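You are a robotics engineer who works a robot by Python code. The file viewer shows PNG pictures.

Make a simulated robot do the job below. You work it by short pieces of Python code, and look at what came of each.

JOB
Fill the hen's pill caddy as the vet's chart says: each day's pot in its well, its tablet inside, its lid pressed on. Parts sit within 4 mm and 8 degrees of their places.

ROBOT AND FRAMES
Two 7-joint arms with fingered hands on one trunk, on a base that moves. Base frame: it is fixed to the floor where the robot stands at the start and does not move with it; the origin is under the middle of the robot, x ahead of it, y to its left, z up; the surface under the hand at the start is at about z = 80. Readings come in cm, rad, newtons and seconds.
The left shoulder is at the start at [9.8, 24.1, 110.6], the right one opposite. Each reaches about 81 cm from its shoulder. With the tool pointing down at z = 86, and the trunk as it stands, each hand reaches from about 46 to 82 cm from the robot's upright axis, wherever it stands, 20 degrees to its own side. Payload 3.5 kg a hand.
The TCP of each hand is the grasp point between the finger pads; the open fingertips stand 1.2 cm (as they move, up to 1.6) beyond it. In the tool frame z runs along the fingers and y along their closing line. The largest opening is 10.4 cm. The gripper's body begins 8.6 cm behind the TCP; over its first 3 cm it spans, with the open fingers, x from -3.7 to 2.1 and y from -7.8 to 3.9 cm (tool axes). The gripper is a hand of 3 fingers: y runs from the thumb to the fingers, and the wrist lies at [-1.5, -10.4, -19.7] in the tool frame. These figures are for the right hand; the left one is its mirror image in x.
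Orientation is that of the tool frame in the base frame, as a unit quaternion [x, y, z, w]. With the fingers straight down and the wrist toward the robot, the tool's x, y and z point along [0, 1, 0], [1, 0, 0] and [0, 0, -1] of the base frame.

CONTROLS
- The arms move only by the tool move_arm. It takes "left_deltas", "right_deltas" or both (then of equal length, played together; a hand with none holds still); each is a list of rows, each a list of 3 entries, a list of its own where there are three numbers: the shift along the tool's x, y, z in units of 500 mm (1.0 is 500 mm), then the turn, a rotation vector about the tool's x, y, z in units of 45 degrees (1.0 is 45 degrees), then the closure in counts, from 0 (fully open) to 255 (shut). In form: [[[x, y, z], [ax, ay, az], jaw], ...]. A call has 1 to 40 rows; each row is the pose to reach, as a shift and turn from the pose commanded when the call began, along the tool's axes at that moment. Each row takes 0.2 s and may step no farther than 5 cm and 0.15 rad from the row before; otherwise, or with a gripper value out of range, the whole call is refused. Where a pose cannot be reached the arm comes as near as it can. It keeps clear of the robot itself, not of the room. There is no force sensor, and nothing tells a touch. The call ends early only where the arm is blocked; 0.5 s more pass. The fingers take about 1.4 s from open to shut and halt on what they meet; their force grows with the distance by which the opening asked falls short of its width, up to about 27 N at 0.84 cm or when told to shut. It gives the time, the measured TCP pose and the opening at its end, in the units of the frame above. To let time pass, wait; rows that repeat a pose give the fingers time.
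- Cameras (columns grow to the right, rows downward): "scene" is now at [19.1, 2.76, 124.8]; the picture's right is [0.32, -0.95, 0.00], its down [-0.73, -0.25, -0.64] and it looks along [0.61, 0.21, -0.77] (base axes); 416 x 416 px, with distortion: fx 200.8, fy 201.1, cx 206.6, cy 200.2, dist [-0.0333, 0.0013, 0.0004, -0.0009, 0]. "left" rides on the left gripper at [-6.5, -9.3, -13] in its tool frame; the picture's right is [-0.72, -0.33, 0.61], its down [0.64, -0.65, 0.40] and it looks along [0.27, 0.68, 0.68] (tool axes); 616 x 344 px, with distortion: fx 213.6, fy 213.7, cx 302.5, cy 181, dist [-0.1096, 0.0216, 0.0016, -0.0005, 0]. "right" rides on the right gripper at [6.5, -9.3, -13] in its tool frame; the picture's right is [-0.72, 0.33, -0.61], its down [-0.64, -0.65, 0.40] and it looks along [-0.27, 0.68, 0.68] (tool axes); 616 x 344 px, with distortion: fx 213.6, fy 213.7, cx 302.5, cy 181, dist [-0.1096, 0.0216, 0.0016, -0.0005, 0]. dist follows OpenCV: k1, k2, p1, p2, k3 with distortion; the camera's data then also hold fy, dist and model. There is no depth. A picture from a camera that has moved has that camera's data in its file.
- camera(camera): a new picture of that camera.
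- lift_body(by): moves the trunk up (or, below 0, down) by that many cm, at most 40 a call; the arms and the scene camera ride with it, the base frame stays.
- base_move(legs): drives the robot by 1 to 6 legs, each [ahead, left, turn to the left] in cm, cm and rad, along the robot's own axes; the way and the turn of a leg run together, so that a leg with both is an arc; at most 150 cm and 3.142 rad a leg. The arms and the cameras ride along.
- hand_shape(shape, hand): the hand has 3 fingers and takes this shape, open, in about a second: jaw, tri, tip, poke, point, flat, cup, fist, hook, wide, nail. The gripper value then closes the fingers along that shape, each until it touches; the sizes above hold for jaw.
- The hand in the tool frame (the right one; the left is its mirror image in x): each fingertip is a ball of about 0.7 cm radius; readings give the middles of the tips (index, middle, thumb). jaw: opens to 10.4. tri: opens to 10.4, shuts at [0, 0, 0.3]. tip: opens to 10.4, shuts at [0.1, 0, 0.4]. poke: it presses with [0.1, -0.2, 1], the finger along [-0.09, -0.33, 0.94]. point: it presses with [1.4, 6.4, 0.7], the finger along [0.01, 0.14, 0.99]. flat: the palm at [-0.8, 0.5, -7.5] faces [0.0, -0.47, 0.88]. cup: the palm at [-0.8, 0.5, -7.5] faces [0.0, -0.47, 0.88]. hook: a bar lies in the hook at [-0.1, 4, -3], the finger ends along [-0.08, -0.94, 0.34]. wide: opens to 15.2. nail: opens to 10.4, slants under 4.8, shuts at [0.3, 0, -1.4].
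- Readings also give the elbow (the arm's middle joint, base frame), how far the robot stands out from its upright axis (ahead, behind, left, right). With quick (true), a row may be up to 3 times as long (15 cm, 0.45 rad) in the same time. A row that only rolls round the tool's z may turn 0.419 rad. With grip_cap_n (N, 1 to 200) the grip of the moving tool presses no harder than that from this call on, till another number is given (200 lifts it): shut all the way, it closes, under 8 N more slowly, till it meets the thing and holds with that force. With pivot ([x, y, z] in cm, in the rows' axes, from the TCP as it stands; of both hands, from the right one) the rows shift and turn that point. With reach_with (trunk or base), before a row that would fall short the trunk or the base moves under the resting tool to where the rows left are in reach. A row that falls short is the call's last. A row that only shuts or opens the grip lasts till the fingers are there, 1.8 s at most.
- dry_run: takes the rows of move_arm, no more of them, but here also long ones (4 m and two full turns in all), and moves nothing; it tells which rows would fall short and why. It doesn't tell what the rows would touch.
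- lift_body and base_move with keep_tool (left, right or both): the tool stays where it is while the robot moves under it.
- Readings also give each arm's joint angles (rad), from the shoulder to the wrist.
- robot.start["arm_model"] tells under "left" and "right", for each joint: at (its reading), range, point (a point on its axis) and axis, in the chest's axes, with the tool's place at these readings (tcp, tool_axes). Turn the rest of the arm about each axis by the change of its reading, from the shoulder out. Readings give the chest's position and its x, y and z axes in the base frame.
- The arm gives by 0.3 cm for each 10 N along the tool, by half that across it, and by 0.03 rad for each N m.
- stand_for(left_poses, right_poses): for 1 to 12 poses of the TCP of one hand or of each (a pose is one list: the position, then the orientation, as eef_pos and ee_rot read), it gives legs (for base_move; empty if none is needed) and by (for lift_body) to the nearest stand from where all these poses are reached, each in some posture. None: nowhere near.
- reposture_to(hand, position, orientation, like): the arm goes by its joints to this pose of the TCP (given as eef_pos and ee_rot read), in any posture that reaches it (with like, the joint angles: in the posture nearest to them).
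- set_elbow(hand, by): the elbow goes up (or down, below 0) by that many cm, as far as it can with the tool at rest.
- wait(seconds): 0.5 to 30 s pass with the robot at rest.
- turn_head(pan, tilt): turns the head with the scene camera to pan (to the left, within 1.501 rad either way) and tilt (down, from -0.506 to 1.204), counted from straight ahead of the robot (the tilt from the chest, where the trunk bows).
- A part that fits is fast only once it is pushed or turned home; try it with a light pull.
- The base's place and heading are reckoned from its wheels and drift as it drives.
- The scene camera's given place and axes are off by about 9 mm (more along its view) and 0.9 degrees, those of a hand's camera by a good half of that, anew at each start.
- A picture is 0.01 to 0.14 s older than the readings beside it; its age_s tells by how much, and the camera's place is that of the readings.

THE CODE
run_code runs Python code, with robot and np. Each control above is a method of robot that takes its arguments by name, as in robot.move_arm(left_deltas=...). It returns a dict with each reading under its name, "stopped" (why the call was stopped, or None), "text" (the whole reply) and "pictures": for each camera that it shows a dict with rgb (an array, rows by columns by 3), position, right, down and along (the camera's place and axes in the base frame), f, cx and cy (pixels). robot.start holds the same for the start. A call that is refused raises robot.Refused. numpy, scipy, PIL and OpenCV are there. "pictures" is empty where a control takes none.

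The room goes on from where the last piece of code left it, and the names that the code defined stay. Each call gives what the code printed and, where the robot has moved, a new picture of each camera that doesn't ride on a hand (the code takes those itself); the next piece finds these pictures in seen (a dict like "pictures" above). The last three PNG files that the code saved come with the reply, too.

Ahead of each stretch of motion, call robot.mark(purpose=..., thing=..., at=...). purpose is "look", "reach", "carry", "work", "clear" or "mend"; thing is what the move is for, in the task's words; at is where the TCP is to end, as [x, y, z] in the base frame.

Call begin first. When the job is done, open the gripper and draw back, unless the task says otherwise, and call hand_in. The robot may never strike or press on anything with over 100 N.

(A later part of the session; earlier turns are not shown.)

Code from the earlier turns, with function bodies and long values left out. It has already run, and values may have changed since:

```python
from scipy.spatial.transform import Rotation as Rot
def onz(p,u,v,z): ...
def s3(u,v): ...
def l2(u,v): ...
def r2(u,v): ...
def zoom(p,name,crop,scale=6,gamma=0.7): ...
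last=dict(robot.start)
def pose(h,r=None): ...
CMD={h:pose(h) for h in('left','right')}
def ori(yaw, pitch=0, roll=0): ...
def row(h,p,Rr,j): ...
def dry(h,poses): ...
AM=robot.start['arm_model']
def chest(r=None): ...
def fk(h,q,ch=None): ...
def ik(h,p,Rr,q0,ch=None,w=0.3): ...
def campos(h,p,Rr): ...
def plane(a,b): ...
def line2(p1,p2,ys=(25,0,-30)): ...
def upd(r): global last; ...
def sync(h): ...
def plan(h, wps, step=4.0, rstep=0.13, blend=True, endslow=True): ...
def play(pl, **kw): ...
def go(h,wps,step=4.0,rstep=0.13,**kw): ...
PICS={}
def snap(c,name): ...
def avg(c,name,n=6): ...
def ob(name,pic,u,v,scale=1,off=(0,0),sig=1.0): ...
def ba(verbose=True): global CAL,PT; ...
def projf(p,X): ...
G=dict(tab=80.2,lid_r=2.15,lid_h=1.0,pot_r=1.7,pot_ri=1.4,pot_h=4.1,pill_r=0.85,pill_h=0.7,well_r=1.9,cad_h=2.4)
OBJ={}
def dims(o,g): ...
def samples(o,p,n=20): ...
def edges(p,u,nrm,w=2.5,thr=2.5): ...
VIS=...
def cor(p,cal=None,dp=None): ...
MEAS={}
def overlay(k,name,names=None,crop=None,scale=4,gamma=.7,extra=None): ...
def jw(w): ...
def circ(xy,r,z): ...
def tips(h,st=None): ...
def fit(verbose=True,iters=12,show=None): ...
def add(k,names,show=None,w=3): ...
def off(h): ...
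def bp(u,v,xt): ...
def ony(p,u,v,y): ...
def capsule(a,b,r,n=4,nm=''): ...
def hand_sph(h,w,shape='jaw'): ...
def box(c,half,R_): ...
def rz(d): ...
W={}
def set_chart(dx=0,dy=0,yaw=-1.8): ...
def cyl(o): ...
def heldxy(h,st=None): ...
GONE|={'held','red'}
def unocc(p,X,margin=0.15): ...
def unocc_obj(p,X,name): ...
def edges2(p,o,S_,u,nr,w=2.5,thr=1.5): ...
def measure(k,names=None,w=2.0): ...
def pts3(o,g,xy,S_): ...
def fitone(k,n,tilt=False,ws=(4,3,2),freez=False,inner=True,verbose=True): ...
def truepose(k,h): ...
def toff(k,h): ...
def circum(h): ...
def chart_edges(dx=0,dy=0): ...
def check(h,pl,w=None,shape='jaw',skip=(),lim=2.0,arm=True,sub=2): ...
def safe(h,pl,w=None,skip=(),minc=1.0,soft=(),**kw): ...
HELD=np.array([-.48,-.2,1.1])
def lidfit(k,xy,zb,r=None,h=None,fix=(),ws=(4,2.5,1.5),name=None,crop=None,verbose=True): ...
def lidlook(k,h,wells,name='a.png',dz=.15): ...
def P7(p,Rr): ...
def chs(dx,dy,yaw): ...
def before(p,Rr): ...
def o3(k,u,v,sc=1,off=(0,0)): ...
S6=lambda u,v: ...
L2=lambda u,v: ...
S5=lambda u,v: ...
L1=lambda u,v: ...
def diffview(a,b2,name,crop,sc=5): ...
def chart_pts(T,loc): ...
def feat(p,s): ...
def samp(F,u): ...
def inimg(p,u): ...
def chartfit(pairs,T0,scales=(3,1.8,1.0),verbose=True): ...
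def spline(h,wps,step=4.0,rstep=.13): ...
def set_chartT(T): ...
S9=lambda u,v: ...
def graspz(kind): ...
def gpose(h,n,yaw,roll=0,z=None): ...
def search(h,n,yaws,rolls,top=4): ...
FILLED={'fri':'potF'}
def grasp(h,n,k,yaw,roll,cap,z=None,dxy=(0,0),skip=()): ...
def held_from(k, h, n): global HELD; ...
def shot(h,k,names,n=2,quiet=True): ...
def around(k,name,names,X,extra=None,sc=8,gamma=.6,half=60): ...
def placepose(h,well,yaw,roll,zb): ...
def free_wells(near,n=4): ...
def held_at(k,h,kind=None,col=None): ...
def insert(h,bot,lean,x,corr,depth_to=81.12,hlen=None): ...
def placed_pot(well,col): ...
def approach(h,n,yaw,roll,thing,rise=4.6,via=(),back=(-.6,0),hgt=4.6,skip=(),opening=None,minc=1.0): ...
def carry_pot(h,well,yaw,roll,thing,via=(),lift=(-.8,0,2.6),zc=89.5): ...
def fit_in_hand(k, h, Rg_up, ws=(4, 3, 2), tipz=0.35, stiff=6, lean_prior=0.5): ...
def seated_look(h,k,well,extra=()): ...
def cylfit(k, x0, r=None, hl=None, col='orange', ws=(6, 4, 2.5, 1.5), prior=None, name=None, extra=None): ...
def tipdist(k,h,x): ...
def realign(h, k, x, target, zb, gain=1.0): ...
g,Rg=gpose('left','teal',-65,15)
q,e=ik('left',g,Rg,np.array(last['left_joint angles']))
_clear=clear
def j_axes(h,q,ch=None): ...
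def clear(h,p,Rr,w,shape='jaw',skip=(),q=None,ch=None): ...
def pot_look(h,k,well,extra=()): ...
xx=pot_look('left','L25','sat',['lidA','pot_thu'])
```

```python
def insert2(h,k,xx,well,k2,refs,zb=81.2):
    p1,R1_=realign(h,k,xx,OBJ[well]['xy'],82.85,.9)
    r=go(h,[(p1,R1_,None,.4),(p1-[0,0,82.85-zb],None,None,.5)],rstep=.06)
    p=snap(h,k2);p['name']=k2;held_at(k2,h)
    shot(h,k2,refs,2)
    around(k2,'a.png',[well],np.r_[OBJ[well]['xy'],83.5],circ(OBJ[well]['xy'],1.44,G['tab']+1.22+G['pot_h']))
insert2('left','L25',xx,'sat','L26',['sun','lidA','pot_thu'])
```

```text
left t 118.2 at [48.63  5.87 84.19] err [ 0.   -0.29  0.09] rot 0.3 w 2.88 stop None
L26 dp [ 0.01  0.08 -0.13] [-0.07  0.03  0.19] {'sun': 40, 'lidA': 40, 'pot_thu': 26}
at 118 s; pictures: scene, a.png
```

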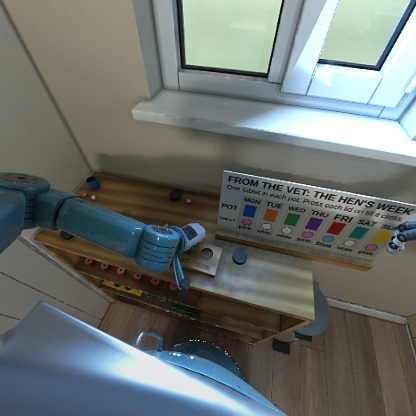

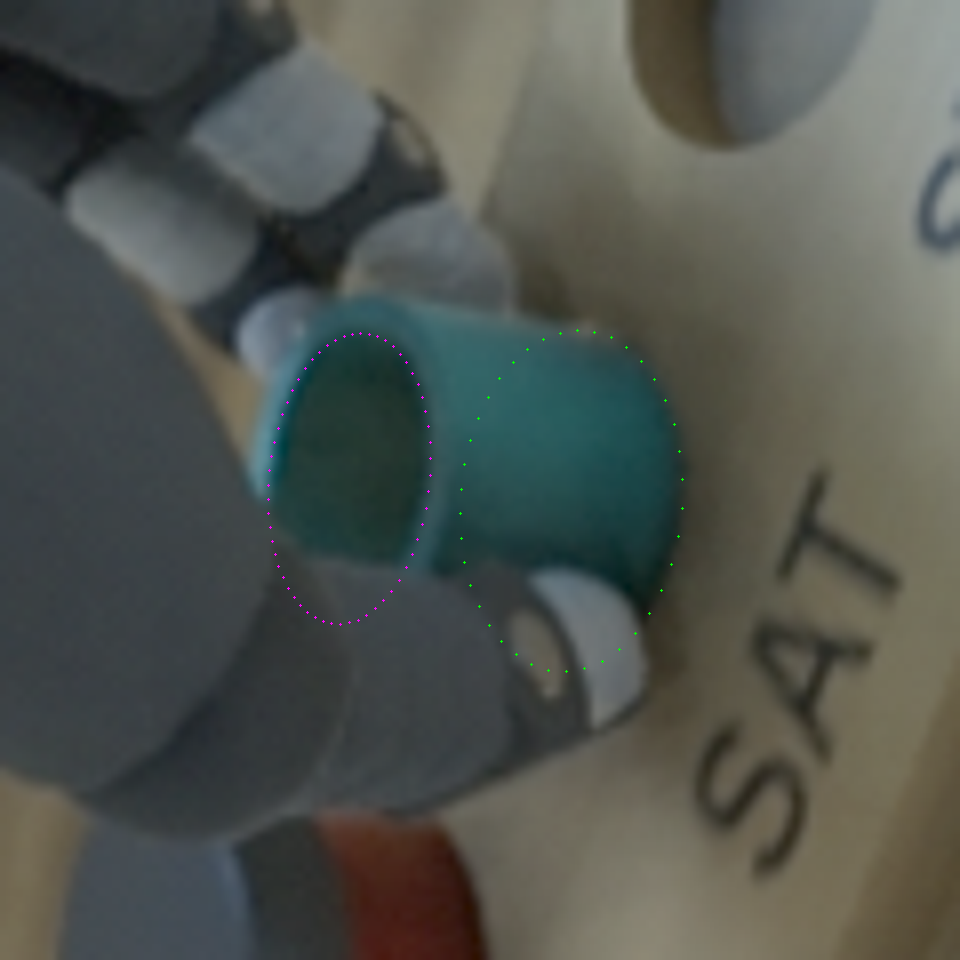

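```python
placed_pot('sat','teal')
PITCH={'pot':0,'lid':1.2,'pill':2.0}
def graspz(kind): return G['tab']+{'pot':3.0,'lid':1.13,'pill':1.13}[kind]
def gpose(h,n,yaw,roll=0,z=None):
    o=OBJ[n];Rr=ori(yaw,PITCH[o['kind']],roll);s=-1 if h=='right' else 1
    zz=(z or graspz(o['kind']))+(0.85*abs(np.sin(np.radians(roll))) if o['kind']!='pot' else 0)
    return np.r_[o['xy'],zz-.35]-Rr.apply([.22*s,-.05 if h=='right' else 0.0,.35]),Rr
robot.mark(purpose='clear',thing='teal pot',at=list(CMD['left'][0]+[0,0,4]))
r=go('left',[(None,None,jw(4.7))])
search('left','whiteM',range(-100,-20,10),(0,),5)
approach('left','whiteM',-80,0,'white tablet (Saturday)',via=[([55,12,89.5],ori(-65,0,6),jw(2.7))],back=(0.3,0),hgt=3.2)
shot('left','L27',['whiteM','sun','lidA','pot_sat','whiteB','pink1','pink2'])
print(OBJ['whiteM']['xy'],toff('L27','left'));around('L27','a.png',VIS['L27'],CMD['left'][0]-[0,0,2],tips('left'),sc=5,half=100)
```

```text
left t 119.6 at [48.64  5.86 84.21] err [ 0.01 -0.3   0.11] rot 0.3 w 4.36 stop None
   whiteM roll 0 [(1.1, -90, 'caddy', 'finger'), (0.8, -80, 'caddy', 'thumb'), (0.6, -100, 'caddy', 'finger'), (0.4, -70, 'caddy', 'thumb'), (0.1, -60, 'caddy', 'thumb')]
left 11 rows; ikerr 0.01 q [ 1.19  1.09 -1.56  1.68  1.9  -0.7  -1.02] {'pot_sat': (0.5, 'thumb', 0), 'caddy': (0.9, 'finger', 0)}
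left t 122.2 at [55.22 15.47 84.16] err [-0.25 -0.13 -0.09] rot 0.3 w 2.7 stop None
[1.269, 1.094, -1.674, 1.686, 1.957, -0.653, -1.037] [34.98, 42.37, 115.78]
L27 dp [ 0.01  0.02 -0.03] [-0.09  0.01 -0.01] {'whiteM': 29, 'sun': 22, 'lidA': 29, 'pot_sat': 50, 'whiteB': 0, 'pink1': 0, 'pink2': 0}
[55.38 15.62] [-0.25 -0.07 -0.09]
at 122 s; pictures: scene, a.png
```

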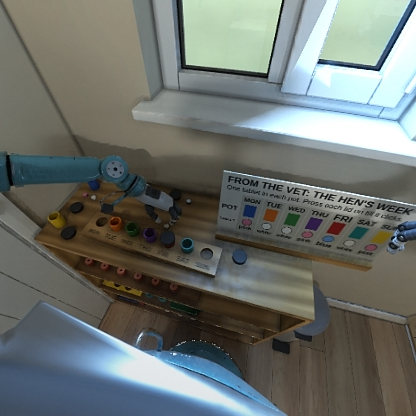

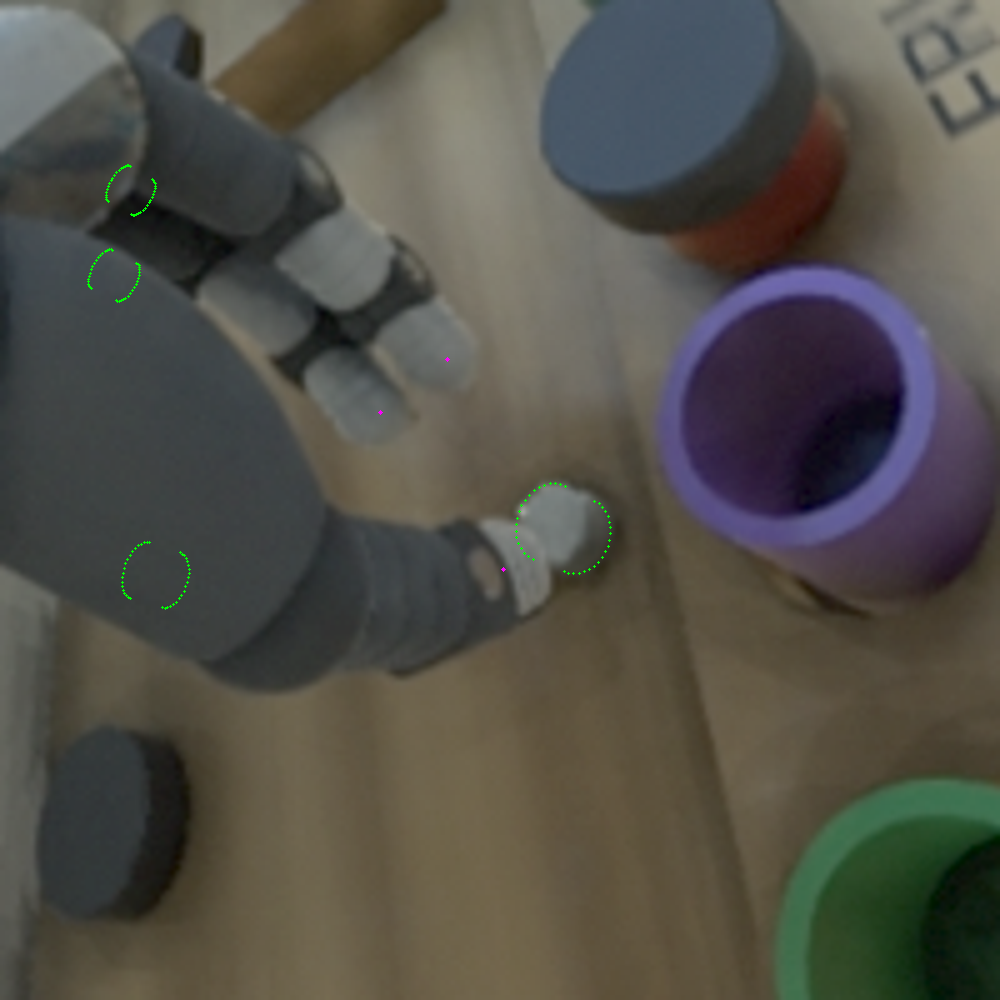

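```python
grasp('left','whiteM','L27',-80,0,5);print(circum('left'))
shot('left','L28',[]);around('L28','b.png',['whiteM'],CMD['left'][0],tips('left'),sc=10,half=45)
def retire(n):
    for kk in [kk for kk in MEAS if kk[1]==n]: MEAS[kk[0],n+'_was']=MEAS.pop(kk)
    OBJ[n+'_was']=dict(OBJ[n],xy=OBJ[n]['xy'].copy());GONE.update([n,n+'_was'])
def carry_pill(h,n,well,yaw,roll,thing,via=(),lift=(0,0,2),zc=89,pitch=2,zrel=86.75,w=1):
    global HELD
    retire(n);Rr=ori(yaw,pitch,roll);c=OBJ[FILLED[well]]['xy'];tg=np.r_[c,zrel-.35]-Rr.apply([HELD[0],HELD[1],.35])+[.12,.15,0];p0=CMD[h][0]
    robot.mark(purpose='carry',thing=thing,at=list(tg))
    pl=spline(h,[(p0+lift,None,None,1.5),(p0+np.r_[lift[:2],0]*2+[0,0,5.5],None,None,3)]+list(via)+[(np.r_[tg[:2],zc],Rr),(tg,Rr,None,1.5)])
    r=safe(h,pl,w,minc=.6,skip=['table']);print(r[h+'_fingertips'],r[h+'_joint angles'],r[h+'_elbow']);return r
def pill_look(h,k,well,refs):
    OBJ['held']['on']=False;shot(h,k,refs);P_,Q_=truepose(k,h);t=P_+Q_.apply([HELD[0],HELD[1],.35]);c=OBJ[FILLED[well]]['xy']
    print('tablet',t,'pot',c,'corr',c-t[:2]);around(k,'a.png',[FILLED[well]],t,tips(h),sc=9,half=55);return np.r_[c-t[:2],86.28-t[2]]
assert .4<last['left_gripper_width']<1.5
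HELD=circum('left')[0]
carry_pill('left','whiteM','sat',-55,0,'white tablet into the teal pot (Saturday)',via=[([54.5,10,89],ori(-65,2))])
cr=pill_look('left','L29','sat',['sun','lidA','pot_sat'])
```

```text
left 3 rows; ikerr 0.0 q [ 1.2   1.05 -1.67  1.6   1.99 -0.62 -1.13] {'whiteM': (0.6, 'thumb', 2), 'caddy': (1.1, 'thumb', 2)}
left t 123.2 at [55.2  15.53 81.3 ] err [-0.21 -0.14  0.16] rot 0.3 w 2.7 stop None
left t 124.5 at [55.21 15.56 81.35] err [-0.2  -0.11  0.21] rot 0.3 w 0.59 stop None
[[-0.58, 0.72, 0.39], [1.15, 1.02, 0.4], [0.05, -1.47, 0.31]]
(array([ 0.46, -0.17,  0.  ]), np.float64(1.3691117371709935))
left 10 rows; ikerr 0.01 q [ 1.14  1.06 -1.61  2.23  0.67 -0.74  0.6 ] {'pot_sat': (0.3, 'thumb', 9), 'caddy': (1.3, 'thumb', 0)}
left t 127.0 at [48.47  5.91 86.79] err [ 0.06 -0.07  0.03] rot 0.2 w 0.01 stop None
[[-0.5, 0.4, 0.42], [1.11, 0.36, 0.38], [0.01, -0.66, 0.3]] [1.257, 1.044, -1.733, 2.224, 0.654, -0.709, 0.661] [35.96, 41.22, 115.1]
L29 dp [ 0.04  0.1  -0.06] [-0.19  0.09 -0.02] {'sun': 40, 'lidA': 40, 'pot_sat': 21}
tablet [48.68  6.47 86.36] pot [48.57  6.17] corr [-0.11 -0.3 ]
at 127 s; pictures: scene, b.png, a.png
```

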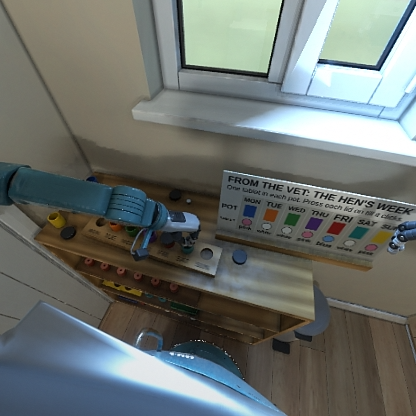

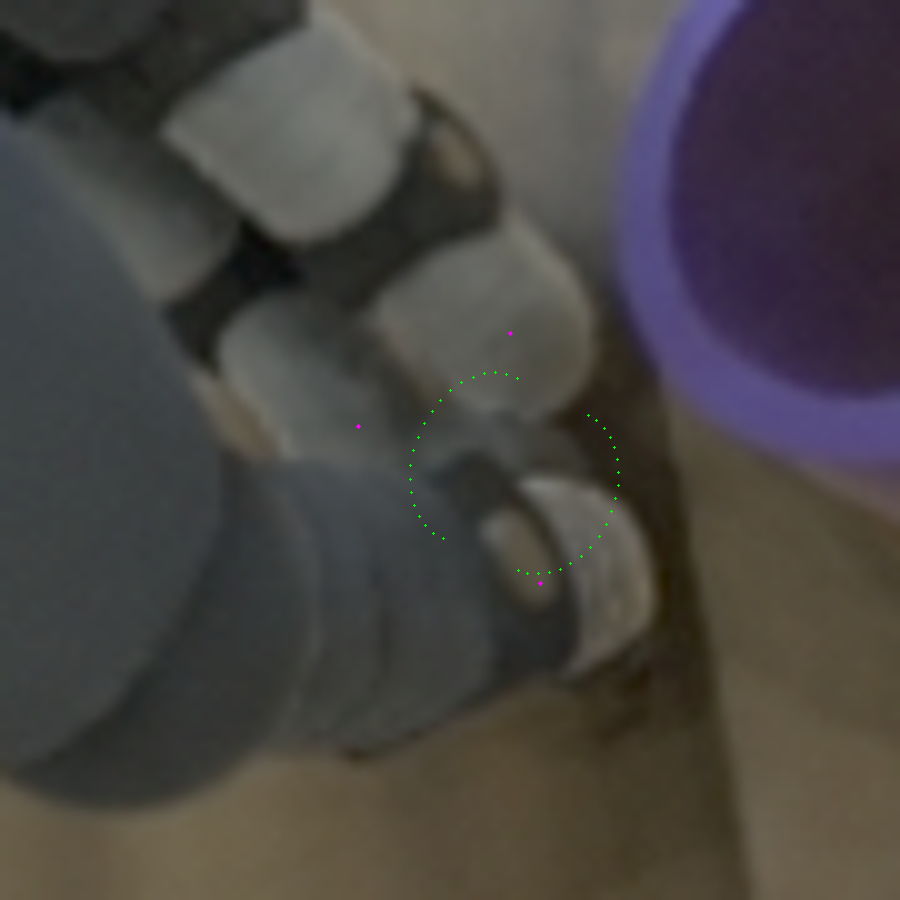

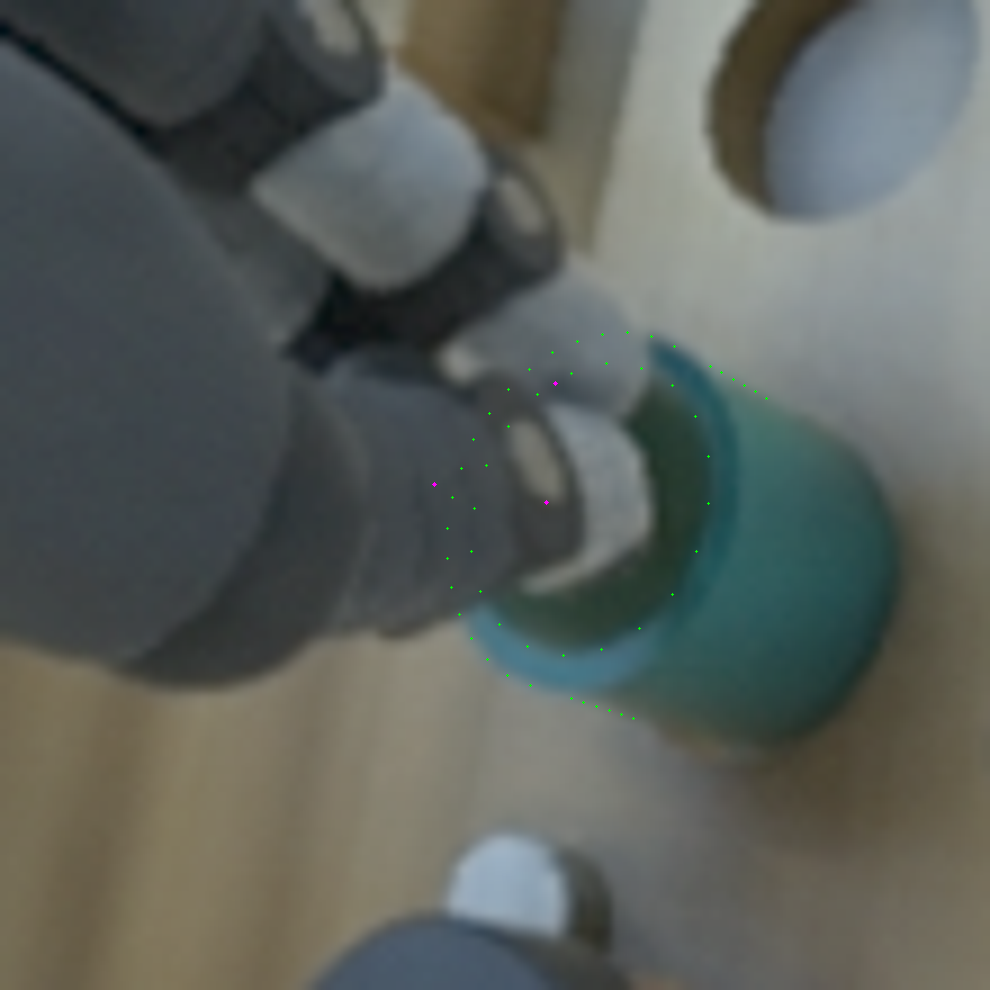

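```python
p=cor(PICS['L29']);c=projf(p,np.r_[OBJ['pot_sat']['xy'],86.36])[0].astype(int)
zoom(PICS['L29'],'a.png',(0,0,616,344),2.4,.7)
p=avg('scene','S13',4);p['name']='S13';zoom(p,'b.png',(60,160,260,280),7,.7)
P_,Q_=truepose('L29','left');t=P_+Q_.apply([HELD[0],HELD[1],.35]);c=projf(cor(PICS['L29']),t)[0].astype(int)
print(onz(*o3('L29',508,885,9,(c[0]-55,c[1]-55)),80.95))
```

```text
noise 0.5891507299654875
[52.47  9.56 80.95]
at 127 s; pictures: a.png, b.png
```

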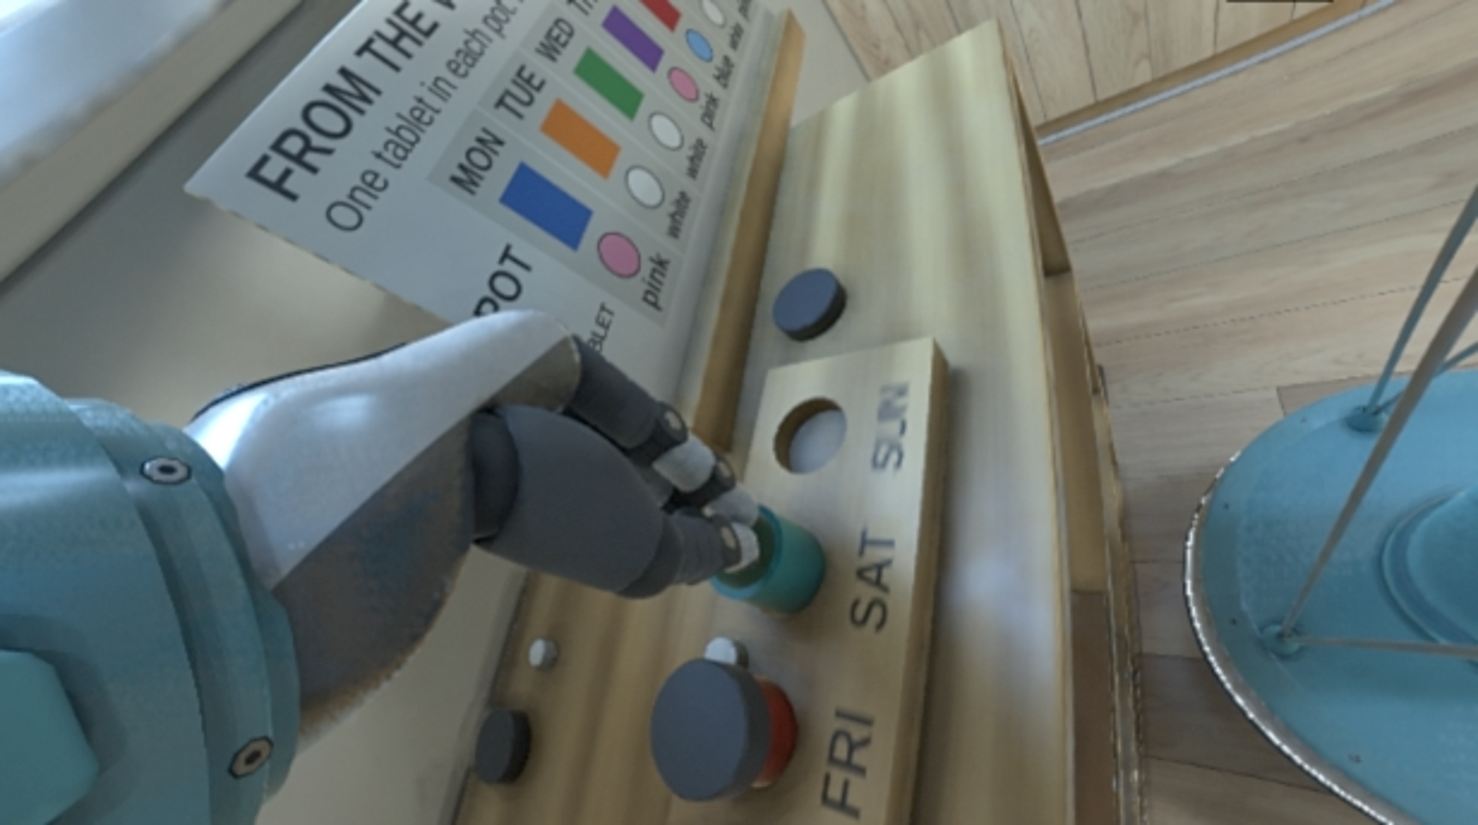

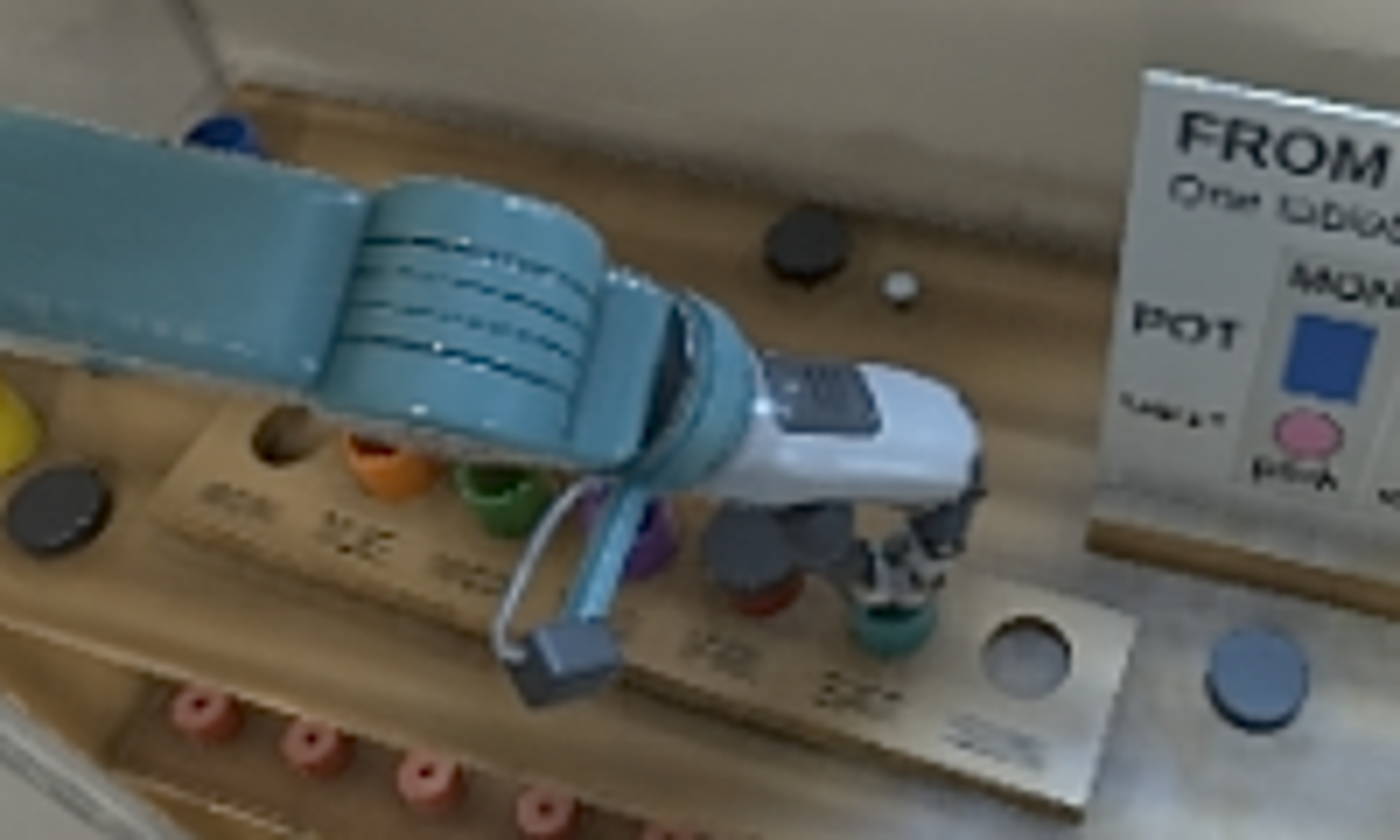

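```python
xy=onz(*o3('L29',508,887,9,(c[0]-55,c[1]-55)),G['tab']+G['cad_h']+.98)[:2];print(xy)
OBJ['whiteM']=dict(kind='pill',xy=xy,dz=G['cad_h'],col='white');GONE.discard('whiteM')
OBJ['potF']['xy']=OBJ['fri']['xy'].copy();OBJ['lidFri']['xy']=OBJ['fri']['xy'].copy()
fitone('L29','lidFri',ws=(3,2));fitone('L29','whiteM',ws=(2,1.5))
for n in('whiteM','lidFri'): OBJ[n].pop('lean')
print(OBJ['fri']['xy'],OBJ['pot_sat']['xy'])
edge=np.array([[51.0+(y+4)*np.tan(np.radians(4.85)),y,G['tab']+G['cad_h']] for y in np.arange(-4,16,.5)])
around('L29','a.png',['whiteM','lidFri','pot_sat'],np.r_[xy,83],edge,sc=9,half=55)
t=OBJ['whiteM']['xy']
for yaw in range(0,70,5):
    d=np.array([np.cos(np.radians(yaw)),np.sin(np.radians(yaw))]);a=t-1.7*d;b_=t+1.7*d
    print(yaw,[round(np.linalg.norm(z-OBJ[n]['xy'])-rr-.7,2) for z in(a,b_) for n,rr in(('lidFri',2.17),('pot_sat',1.75))])
```

```text
[50.4   9.67]
lidFri xy [49.   12.19] lean [0.05 0.  ] dz 4.62 n 59 med 0.14
whiteM xy [50.45  9.92] lean [0. 0.] dz 2.5 n 30 med 0.08
[49.04 12.2 ] [48.57  6.17]
0 [np.float64(-0.58), np.float64(1.31), np.float64(1.02), np.float64(2.73)]
5 [np.float64(-0.44), np.float64(1.16), np.float64(0.93), np.float64(2.84)]
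10 [np.float64(-0.29), np.float64(1.01), np.float64(0.83), np.float64(2.93)]
15 [np.float64(-0.15), np.float64(0.87), np.float64(0.73), np.float64(3.02)]
20 [np.float64(-0.01), np.float64(0.73), np.float64(0.62), np.float64(3.1)]
25 [np.float64(0.12), np.float64(0.6), np.float64(0.5), np.float64(3.17)]
30 [np.float64(0.25), np.float64(0.48), np.float64(0.38), np.float64(3.24)]
35 [np.float64(0.38), np.float64(0.37), np.float64(0.26), np.float64(3.3)]
40 [np.float64(0.5), np.float64(0.27), np.float64(0.13), np.float64(3.34)]
45 [np.float64(0.61), np.float64(0.19), np.float64(-0.01), np.float64(3.38)]
50 [np.float64(0.72), np.float64(0.12), np.float64(-0.15), np.float64(3.41)]
55 [np.float64(0.83), np.float64(0.07), np.float64(-0.29), np.float64(3.43)]
60 [np.float64(0.92), np.float64(0.05), np.float64(-0.43), np.float64(3.44)]
65 [np.float64(1.01), np.float64(0.04), np.float64(-0.58), np.float64(3.44)]
at 127 s; pictures: a.png
```

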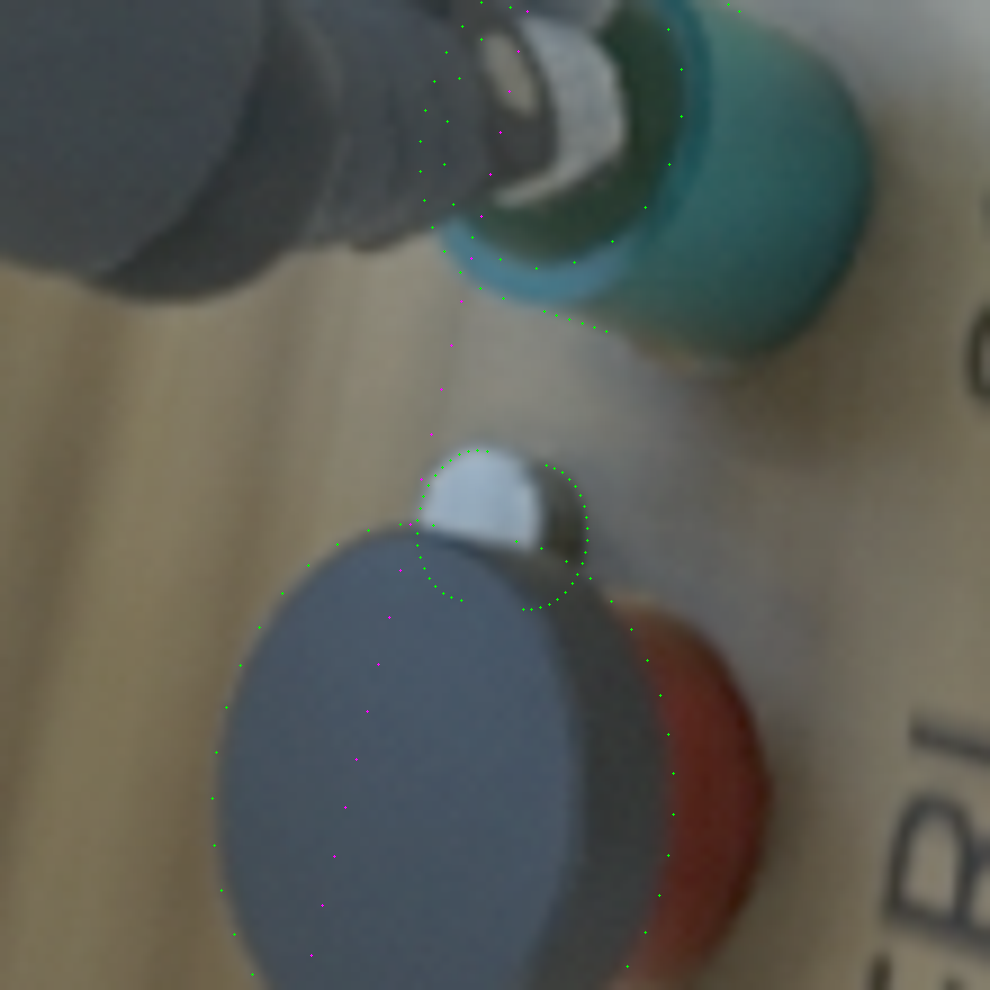

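```python
def gpose(h,n,yaw,roll=0,z=None):
    o=OBJ[n];Rr=ori(yaw,PITCH[o['kind']],roll);s=-1 if h=='right' else 1
    zz=(z or graspz(o['kind'])+o['dz'])+(0.85*abs(np.sin(np.radians(roll))) if o['kind']!='pot' else 0)
    return np.r_[o['xy'],zz-.35]-Rr.apply([.22*s,-.05 if h=='right' else 0.0,.35]),Rr
g,Rg=gpose('left','lidFri',-15,0,z=85.6)
robot.mark(purpose='mend',thing='red pot, in the way of the dropped white tablet',at=list(g))
p0=CMD['left'][0]
pl=spline('left',[(p0+[0,.5,2],None,jw(2),2),(g+[0.1,0.1,3],Rg,jw(5.5))],rstep=.11)
r=safe('left',pl);print(r['left_joint angles'])
shot('left','L30',['sun','lidA','pot_sat','pot_thu','whiteM','lidFri'])
print(OBJ['lidFri']['xy'],OBJ['whiteM']['xy'],toff('L30','left'));around('L30','a.png',VIS['L30'],CMD['left'][0]-[0,0,2],tips('left'),sc=6,half=80)
```

```text
left 9 rows; ikerr 0.0 q [ 1.11  1.13 -1.6   2.41  0.33 -1.2   1.38] {'pot_sat': (0.6, 'thumb', 0), 'lidFri': (1.8, 'thumb', 4)}
left t 129.3 at [49.09 11.99 88.71] err [ 0.06 -0.09  0.11] rot 0.2 w 5.34 stop None
[1.107, 1.126, -1.592, 2.412, 0.337, -1.21, 1.375]
L30 dp [ 0.01 -0.05  0.09] [ 0.   -0.08  0.01] {'sun': 40, 'lidA': 40, 'pot_sat': 46, 'pot_thu': 21, 'whiteM': 25, 'lidFri': 26}
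[49.   12.22] [50.4  9.9] [ 0.16 -0.11  0.09]
at 129 s; pictures: scene, a.png
```

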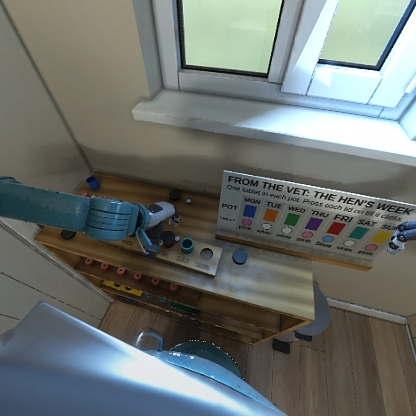

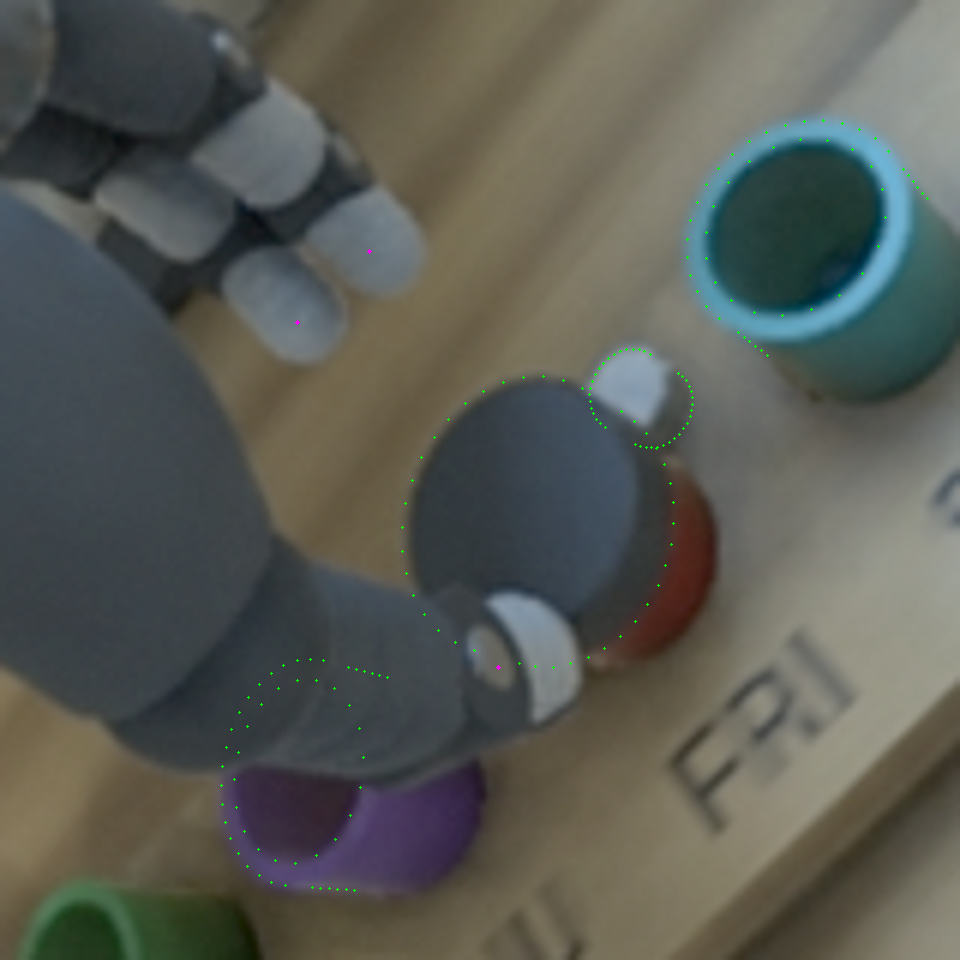

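```python
grasp('left','lidFri','L30',-15,0,6,z=85.55);print(circum('left'))
retire('lidFri');retire('potF');FILLED.pop('fri')
pF=CMD['left'][0].copy();RF=CMD['left'][1]
dest=pF+[8.5,3,-1.25]
robot.mark(purpose='mend',thing='red pot, set aside for a moment',at=list(dest))
pl=spline('left',[(pF+[0,0,3.4],None,None,1.5),(dest+[0,0,4.2],None,None,3),(dest+[0,0,1],None,None,1.6),(dest,None,None,.6)])
r=safe('left',pl,3.8);print(r['left_fingertips'])
shot('left','L31',['pot_sat','whiteM','sun']);zoom(PICS['L31'],'a.png',(200,100,460,320),4,.7)
```

```text
left 3 rows; ikerr 0.0 q [ 1.03  1.1  -1.63  2.35  0.23 -1.16  1.41] {'lidFri': (0.5, 'finger', 1), 'potF': (0.8, 'finger', 2), 'whiteM': (1.3, 'finger', 2), 'caddy': (1.7, 'thumb', 2)}
left t 130.4 at [48.59 11.92 85.37] err [-0.19 -0.2  -0.09] rot 0.1 w 5.38 stop None
left t 131.9 at [48.62 11.9  85.41] err [-0.16 -0.22 -0.05] rot 0.2 w 3.84 stop None
[[-0.61, 2.61, 0.4], [1.12, 2.74, 0.37], [0.1, -2.73, 0.32]]
(array([0.45, 0.03, 0.  ]), np.float64(2.786698340962966))
left 11 rows; ikerr 0.0 q [ 1.11  1.08 -1.58  2.04  0.42 -0.91  1.22] {'whiteM': (1.3, 'finger', 0), 'caddy': (1.6, 'thumb', 10)}
left t 134.4 at [57.32 14.96 84.39] err [ 0.04 -0.16  0.18] rot 0.2 w 3.84 stop None
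[[-0.58, 2.48, 0.49], [1.12, 2.6, 0.43], [0.1, -2.73, 0.32]]
L31 dp [0.15 0.01 0.06] [-0.14 -0.06  0.07] {'pot_sat': 47, 'whiteM': 30, 'sun': 40}
at 134 s; pictures: scene, a.png
```

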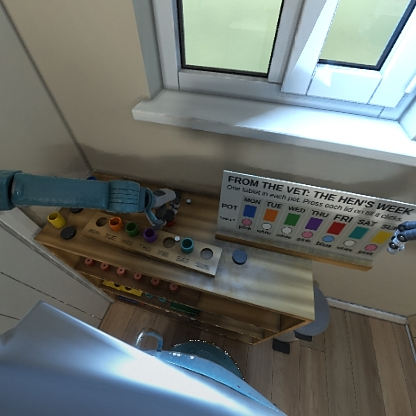

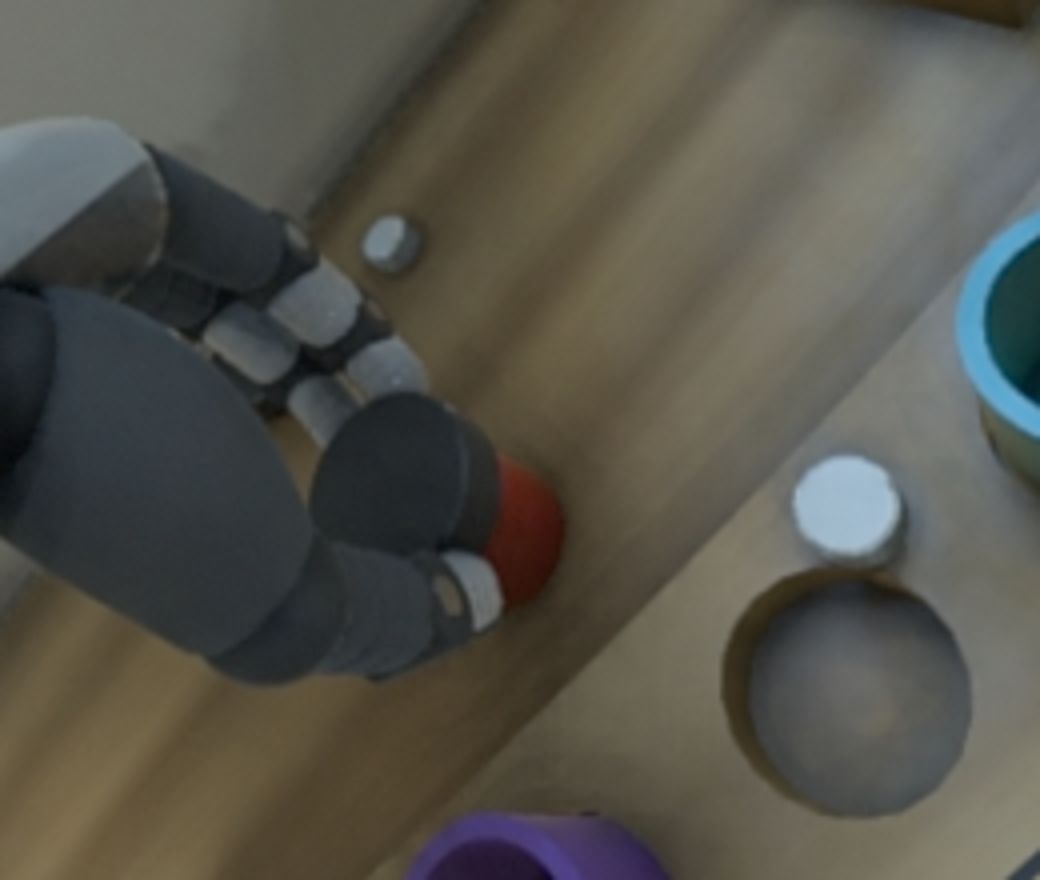

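```python
P_,Q_=truepose('L31','left');xyF=(P_+Q_.apply([.35,.05,0]))[:2]
OBJ['potF']=dict(kind='pot',xy=xyF.copy(),dz=0,col='red');OBJ['lidFri']=dict(kind='lid',xy=xyF.copy(),dz=3.4);GONE-={'potF','lidFri'}
r=go('left',[(None,None,jw(5.3))])
print(OBJ['whiteM']['xy'])
g,Rg=gpose('left','whiteM',-28);robot.mark(purpose='reach',thing='white tablet (Saturday)',at=list(g))
p0=CMD['left'][0]
pl=spline('left',[(p0+[0,0,3.3],None,None,2),(g+[1,.8,4.3],Rg,jw(2.7)),(g+[0.1,0.1,2.4],Rg,None,1.5)])
r=safe('left',pl)
shot('left','L32',['sun','lidA','pot_sat','fri','whiteM','pot_thu'])
print(OBJ['whiteM']['xy'],toff('L32','left'))
def low_grasp(h,n,k,yaw,roll,cap=5,dxy=(0,0),extra=.1,skip=()):
    g,Rr=gpose(h,n,yaw,roll);o_=toff(k,h);bias=truepose(k,h)[0]-pose(h,PICS[k]['state'])[0]
    p=g-o_+np.r_[dxy,-extra];hgt=CMD[h][0][2]-p[2]
    wps=([(p+[0,0,2],Rr,None,2)] if hgt>3 else [])+[(p,Rr,None,.8)]
    r=safe(h,plan(h,wps),skip=['table','caddy',*skip],minc=.3)
    e=pose(h)[0]+bias-g;print('height over plan',e)
    if e[2]>.08:
        r=go(h,[(CMD[h][0]-[0,0,e[2]+.05],)]);print('now',pose(h)[0]+bias-g)
    r=go(h,[(None,None,255)],grip_cap_n=cap);print(r[h+'_fingertips']);return r
low_grasp('left','whiteM','L32',-28,0);print(circum('left'))
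shot('left','L33',[]);around('L33','b.png',['whiteM'],CMD['left'][0],tips('left'),sc=10,half=45)
```

```text
left t 135.9 at [57.22 15.01 84.3 ] err [-0.06 -0.11  0.09] rot 0.1 w 5.25 stop None
[50.41  9.9 ]
left 7 rows; ikerr 0.0 q [ 1.08  1.08 -1.61  2.28  0.34 -0.97  1.17] {'lidFri': (0.5, 'finger', 0), 'potF': (0.9, 'finger', 0), 'caddy': (1.3, 'thumb', 0), 'pot_sat': (1.5, 'finger', 6), 'whiteM': (1.7, 'thumb', 6)}
left t 137.7 at [50.32  9.73 85.95] err [-0.08 -0.08  0.01] rot 0.3 w 2.84 stop None
L32 dp [-0.08  0.13  0.03] [-0.15  0.06  0.11] {'sun': 40, 'lidA': 40, 'pot_sat': 45, 'fri': 30, 'whiteM': 28, 'pot_thu': 46}
[50.42  9.89] [-0.06  0.1  -0.04]
left 4 rows; ikerr 0.0 q [ 1.04  1.05 -1.63  2.21  0.27 -0.94  1.2 ] {'whiteM': (0.5, 'thumb', 2), 'pot_sat': (1.4, 'finger', 1)}
left t 139.0 at [50.15  9.34 83.82] err [-0.22 -0.26  0.29] rot 0.2 w 2.67 stop None
height over plan [-0.14 -0.18  0.18]
left t 139.6 at [50.2   9.37 83.81] err [-0.17 -0.23  0.51] rot 0.4 w 2.75 stop None
now [-0.09 -0.15  0.17]
left t 141.1 at [50.09  9.41 83.66] err [-0.28 -0.19  0.36] rot 0.5 w 0.42 stop None
[[-0.63, 0.2, 0.29], [1.1, 0.7, 0.48], [-0.04, -1.8, 0.43]]
(array([ 0.52, -0.55,  0.  ]), np.float64(1.373847646858843))
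at 141 s; pictures: scene, b.png
```

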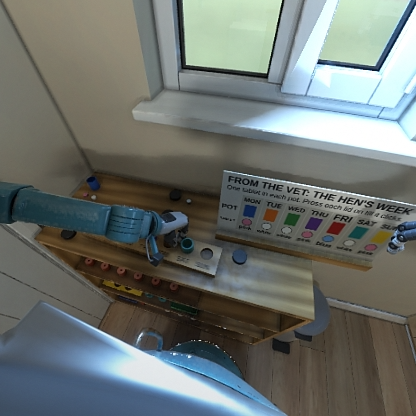

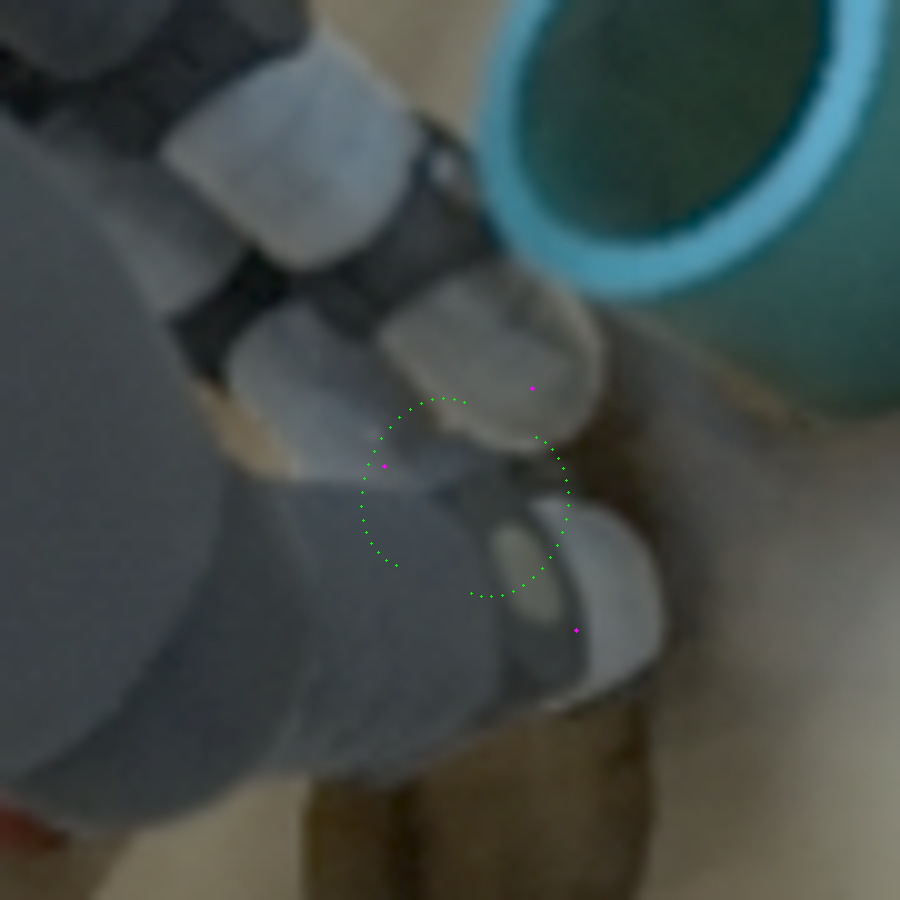

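```python
robot.mark(purpose='carry',thing='white tablet into the teal pot (Saturday)',at=[48.5,6,86.9])
r=go('left',[(CMD['left'][0]+[0,0,1.8],None,None,.5)]);print(r['left_fingertips'],circum('left'))
shot('left','L34',[],3);around('L34','b.png',[],CMD['left'][0],tips('left'),sc=10,half=45,gamma=.5)
```

```text
left t 142.5 at [50.27  9.5  85.1 ] err [-0.1 -0.1  0. ] rot 0.2 w 0.23 stop None
[[-0.59, 0.2, 0.44], [1.18, 0.77, 0.4], [-0.03, -1.59, 0.46]] (array([ 0.58, -0.42,  0.  ]), np.float64(1.326102344534712))
at 142 s; pictures: scene, b.png
```

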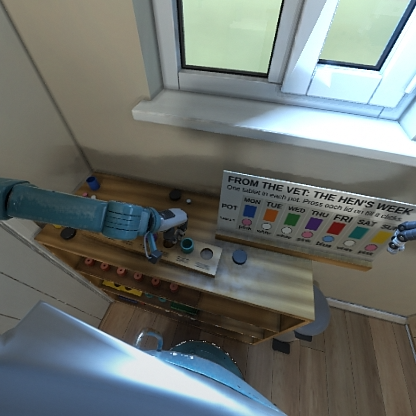

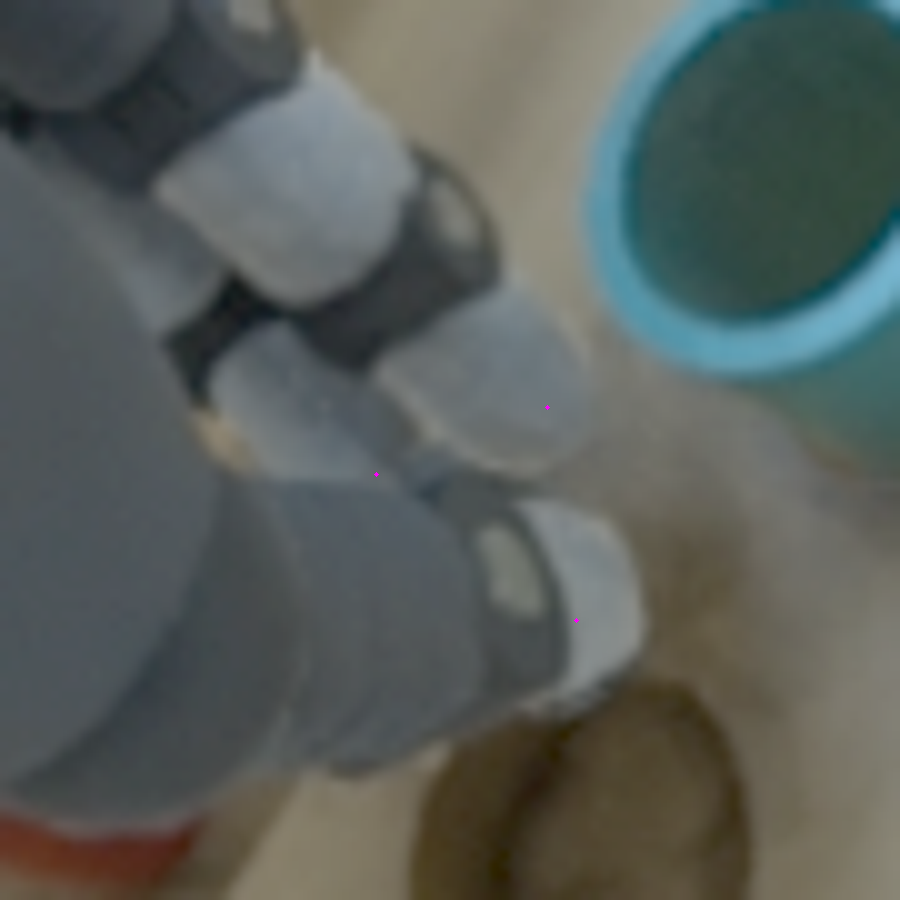

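```python
retire('whiteM');HELD=np.array([.6,-.42,0]);Rr=CMD['left'][1]
tg=np.r_[OBJ['pot_sat']['xy'],86.65]-Rr.apply([HELD[0],HELD[1],.35])+[.08,.05,0];p0=CMD['left'][0]
pl=[[p0+[0,0,1.2],Rr,255],[p0+[-.2,-.4,2.2],Rr,255],[(p0+tg)/2*[1,1,0]+[0,0,87.5],Rr,255],[tg+[.2,.4,.4],Rr,255],[tg,Rr,255]]
r=play({'left':pl},grip_cap_n=2);print(r['left_fingertips'],circum('left'))
HELD=circum('left')[0]
cr=pill_look('left','L35','sat',['sun','lidA','pot_sat','fri'])
```

```text
left t 143.9 at [48.67  5.22 87.05] err [-0.07 -0.27  0.04] rot 0.2 w 0.26 stop None
[[-0.54, 0.32, 0.32], [1.04, 0.85, 0.46], [0.08, -1.54, 0.41]] (array([ 0.56, -0.35,  0.  ]), np.float64(1.2878008275267467))
L35 dp [-0.06 -0.01  0.11] [ 0.04 -0.12 -0.13] {'sun': 40, 'lidA': 40, 'pot_sat': 27, 'fri': 40}
tablet [48.78  5.88 86.68] pot [48.57  6.15] corr [-0.21  0.27]
at 144 s; pictures: scene, a.png
```

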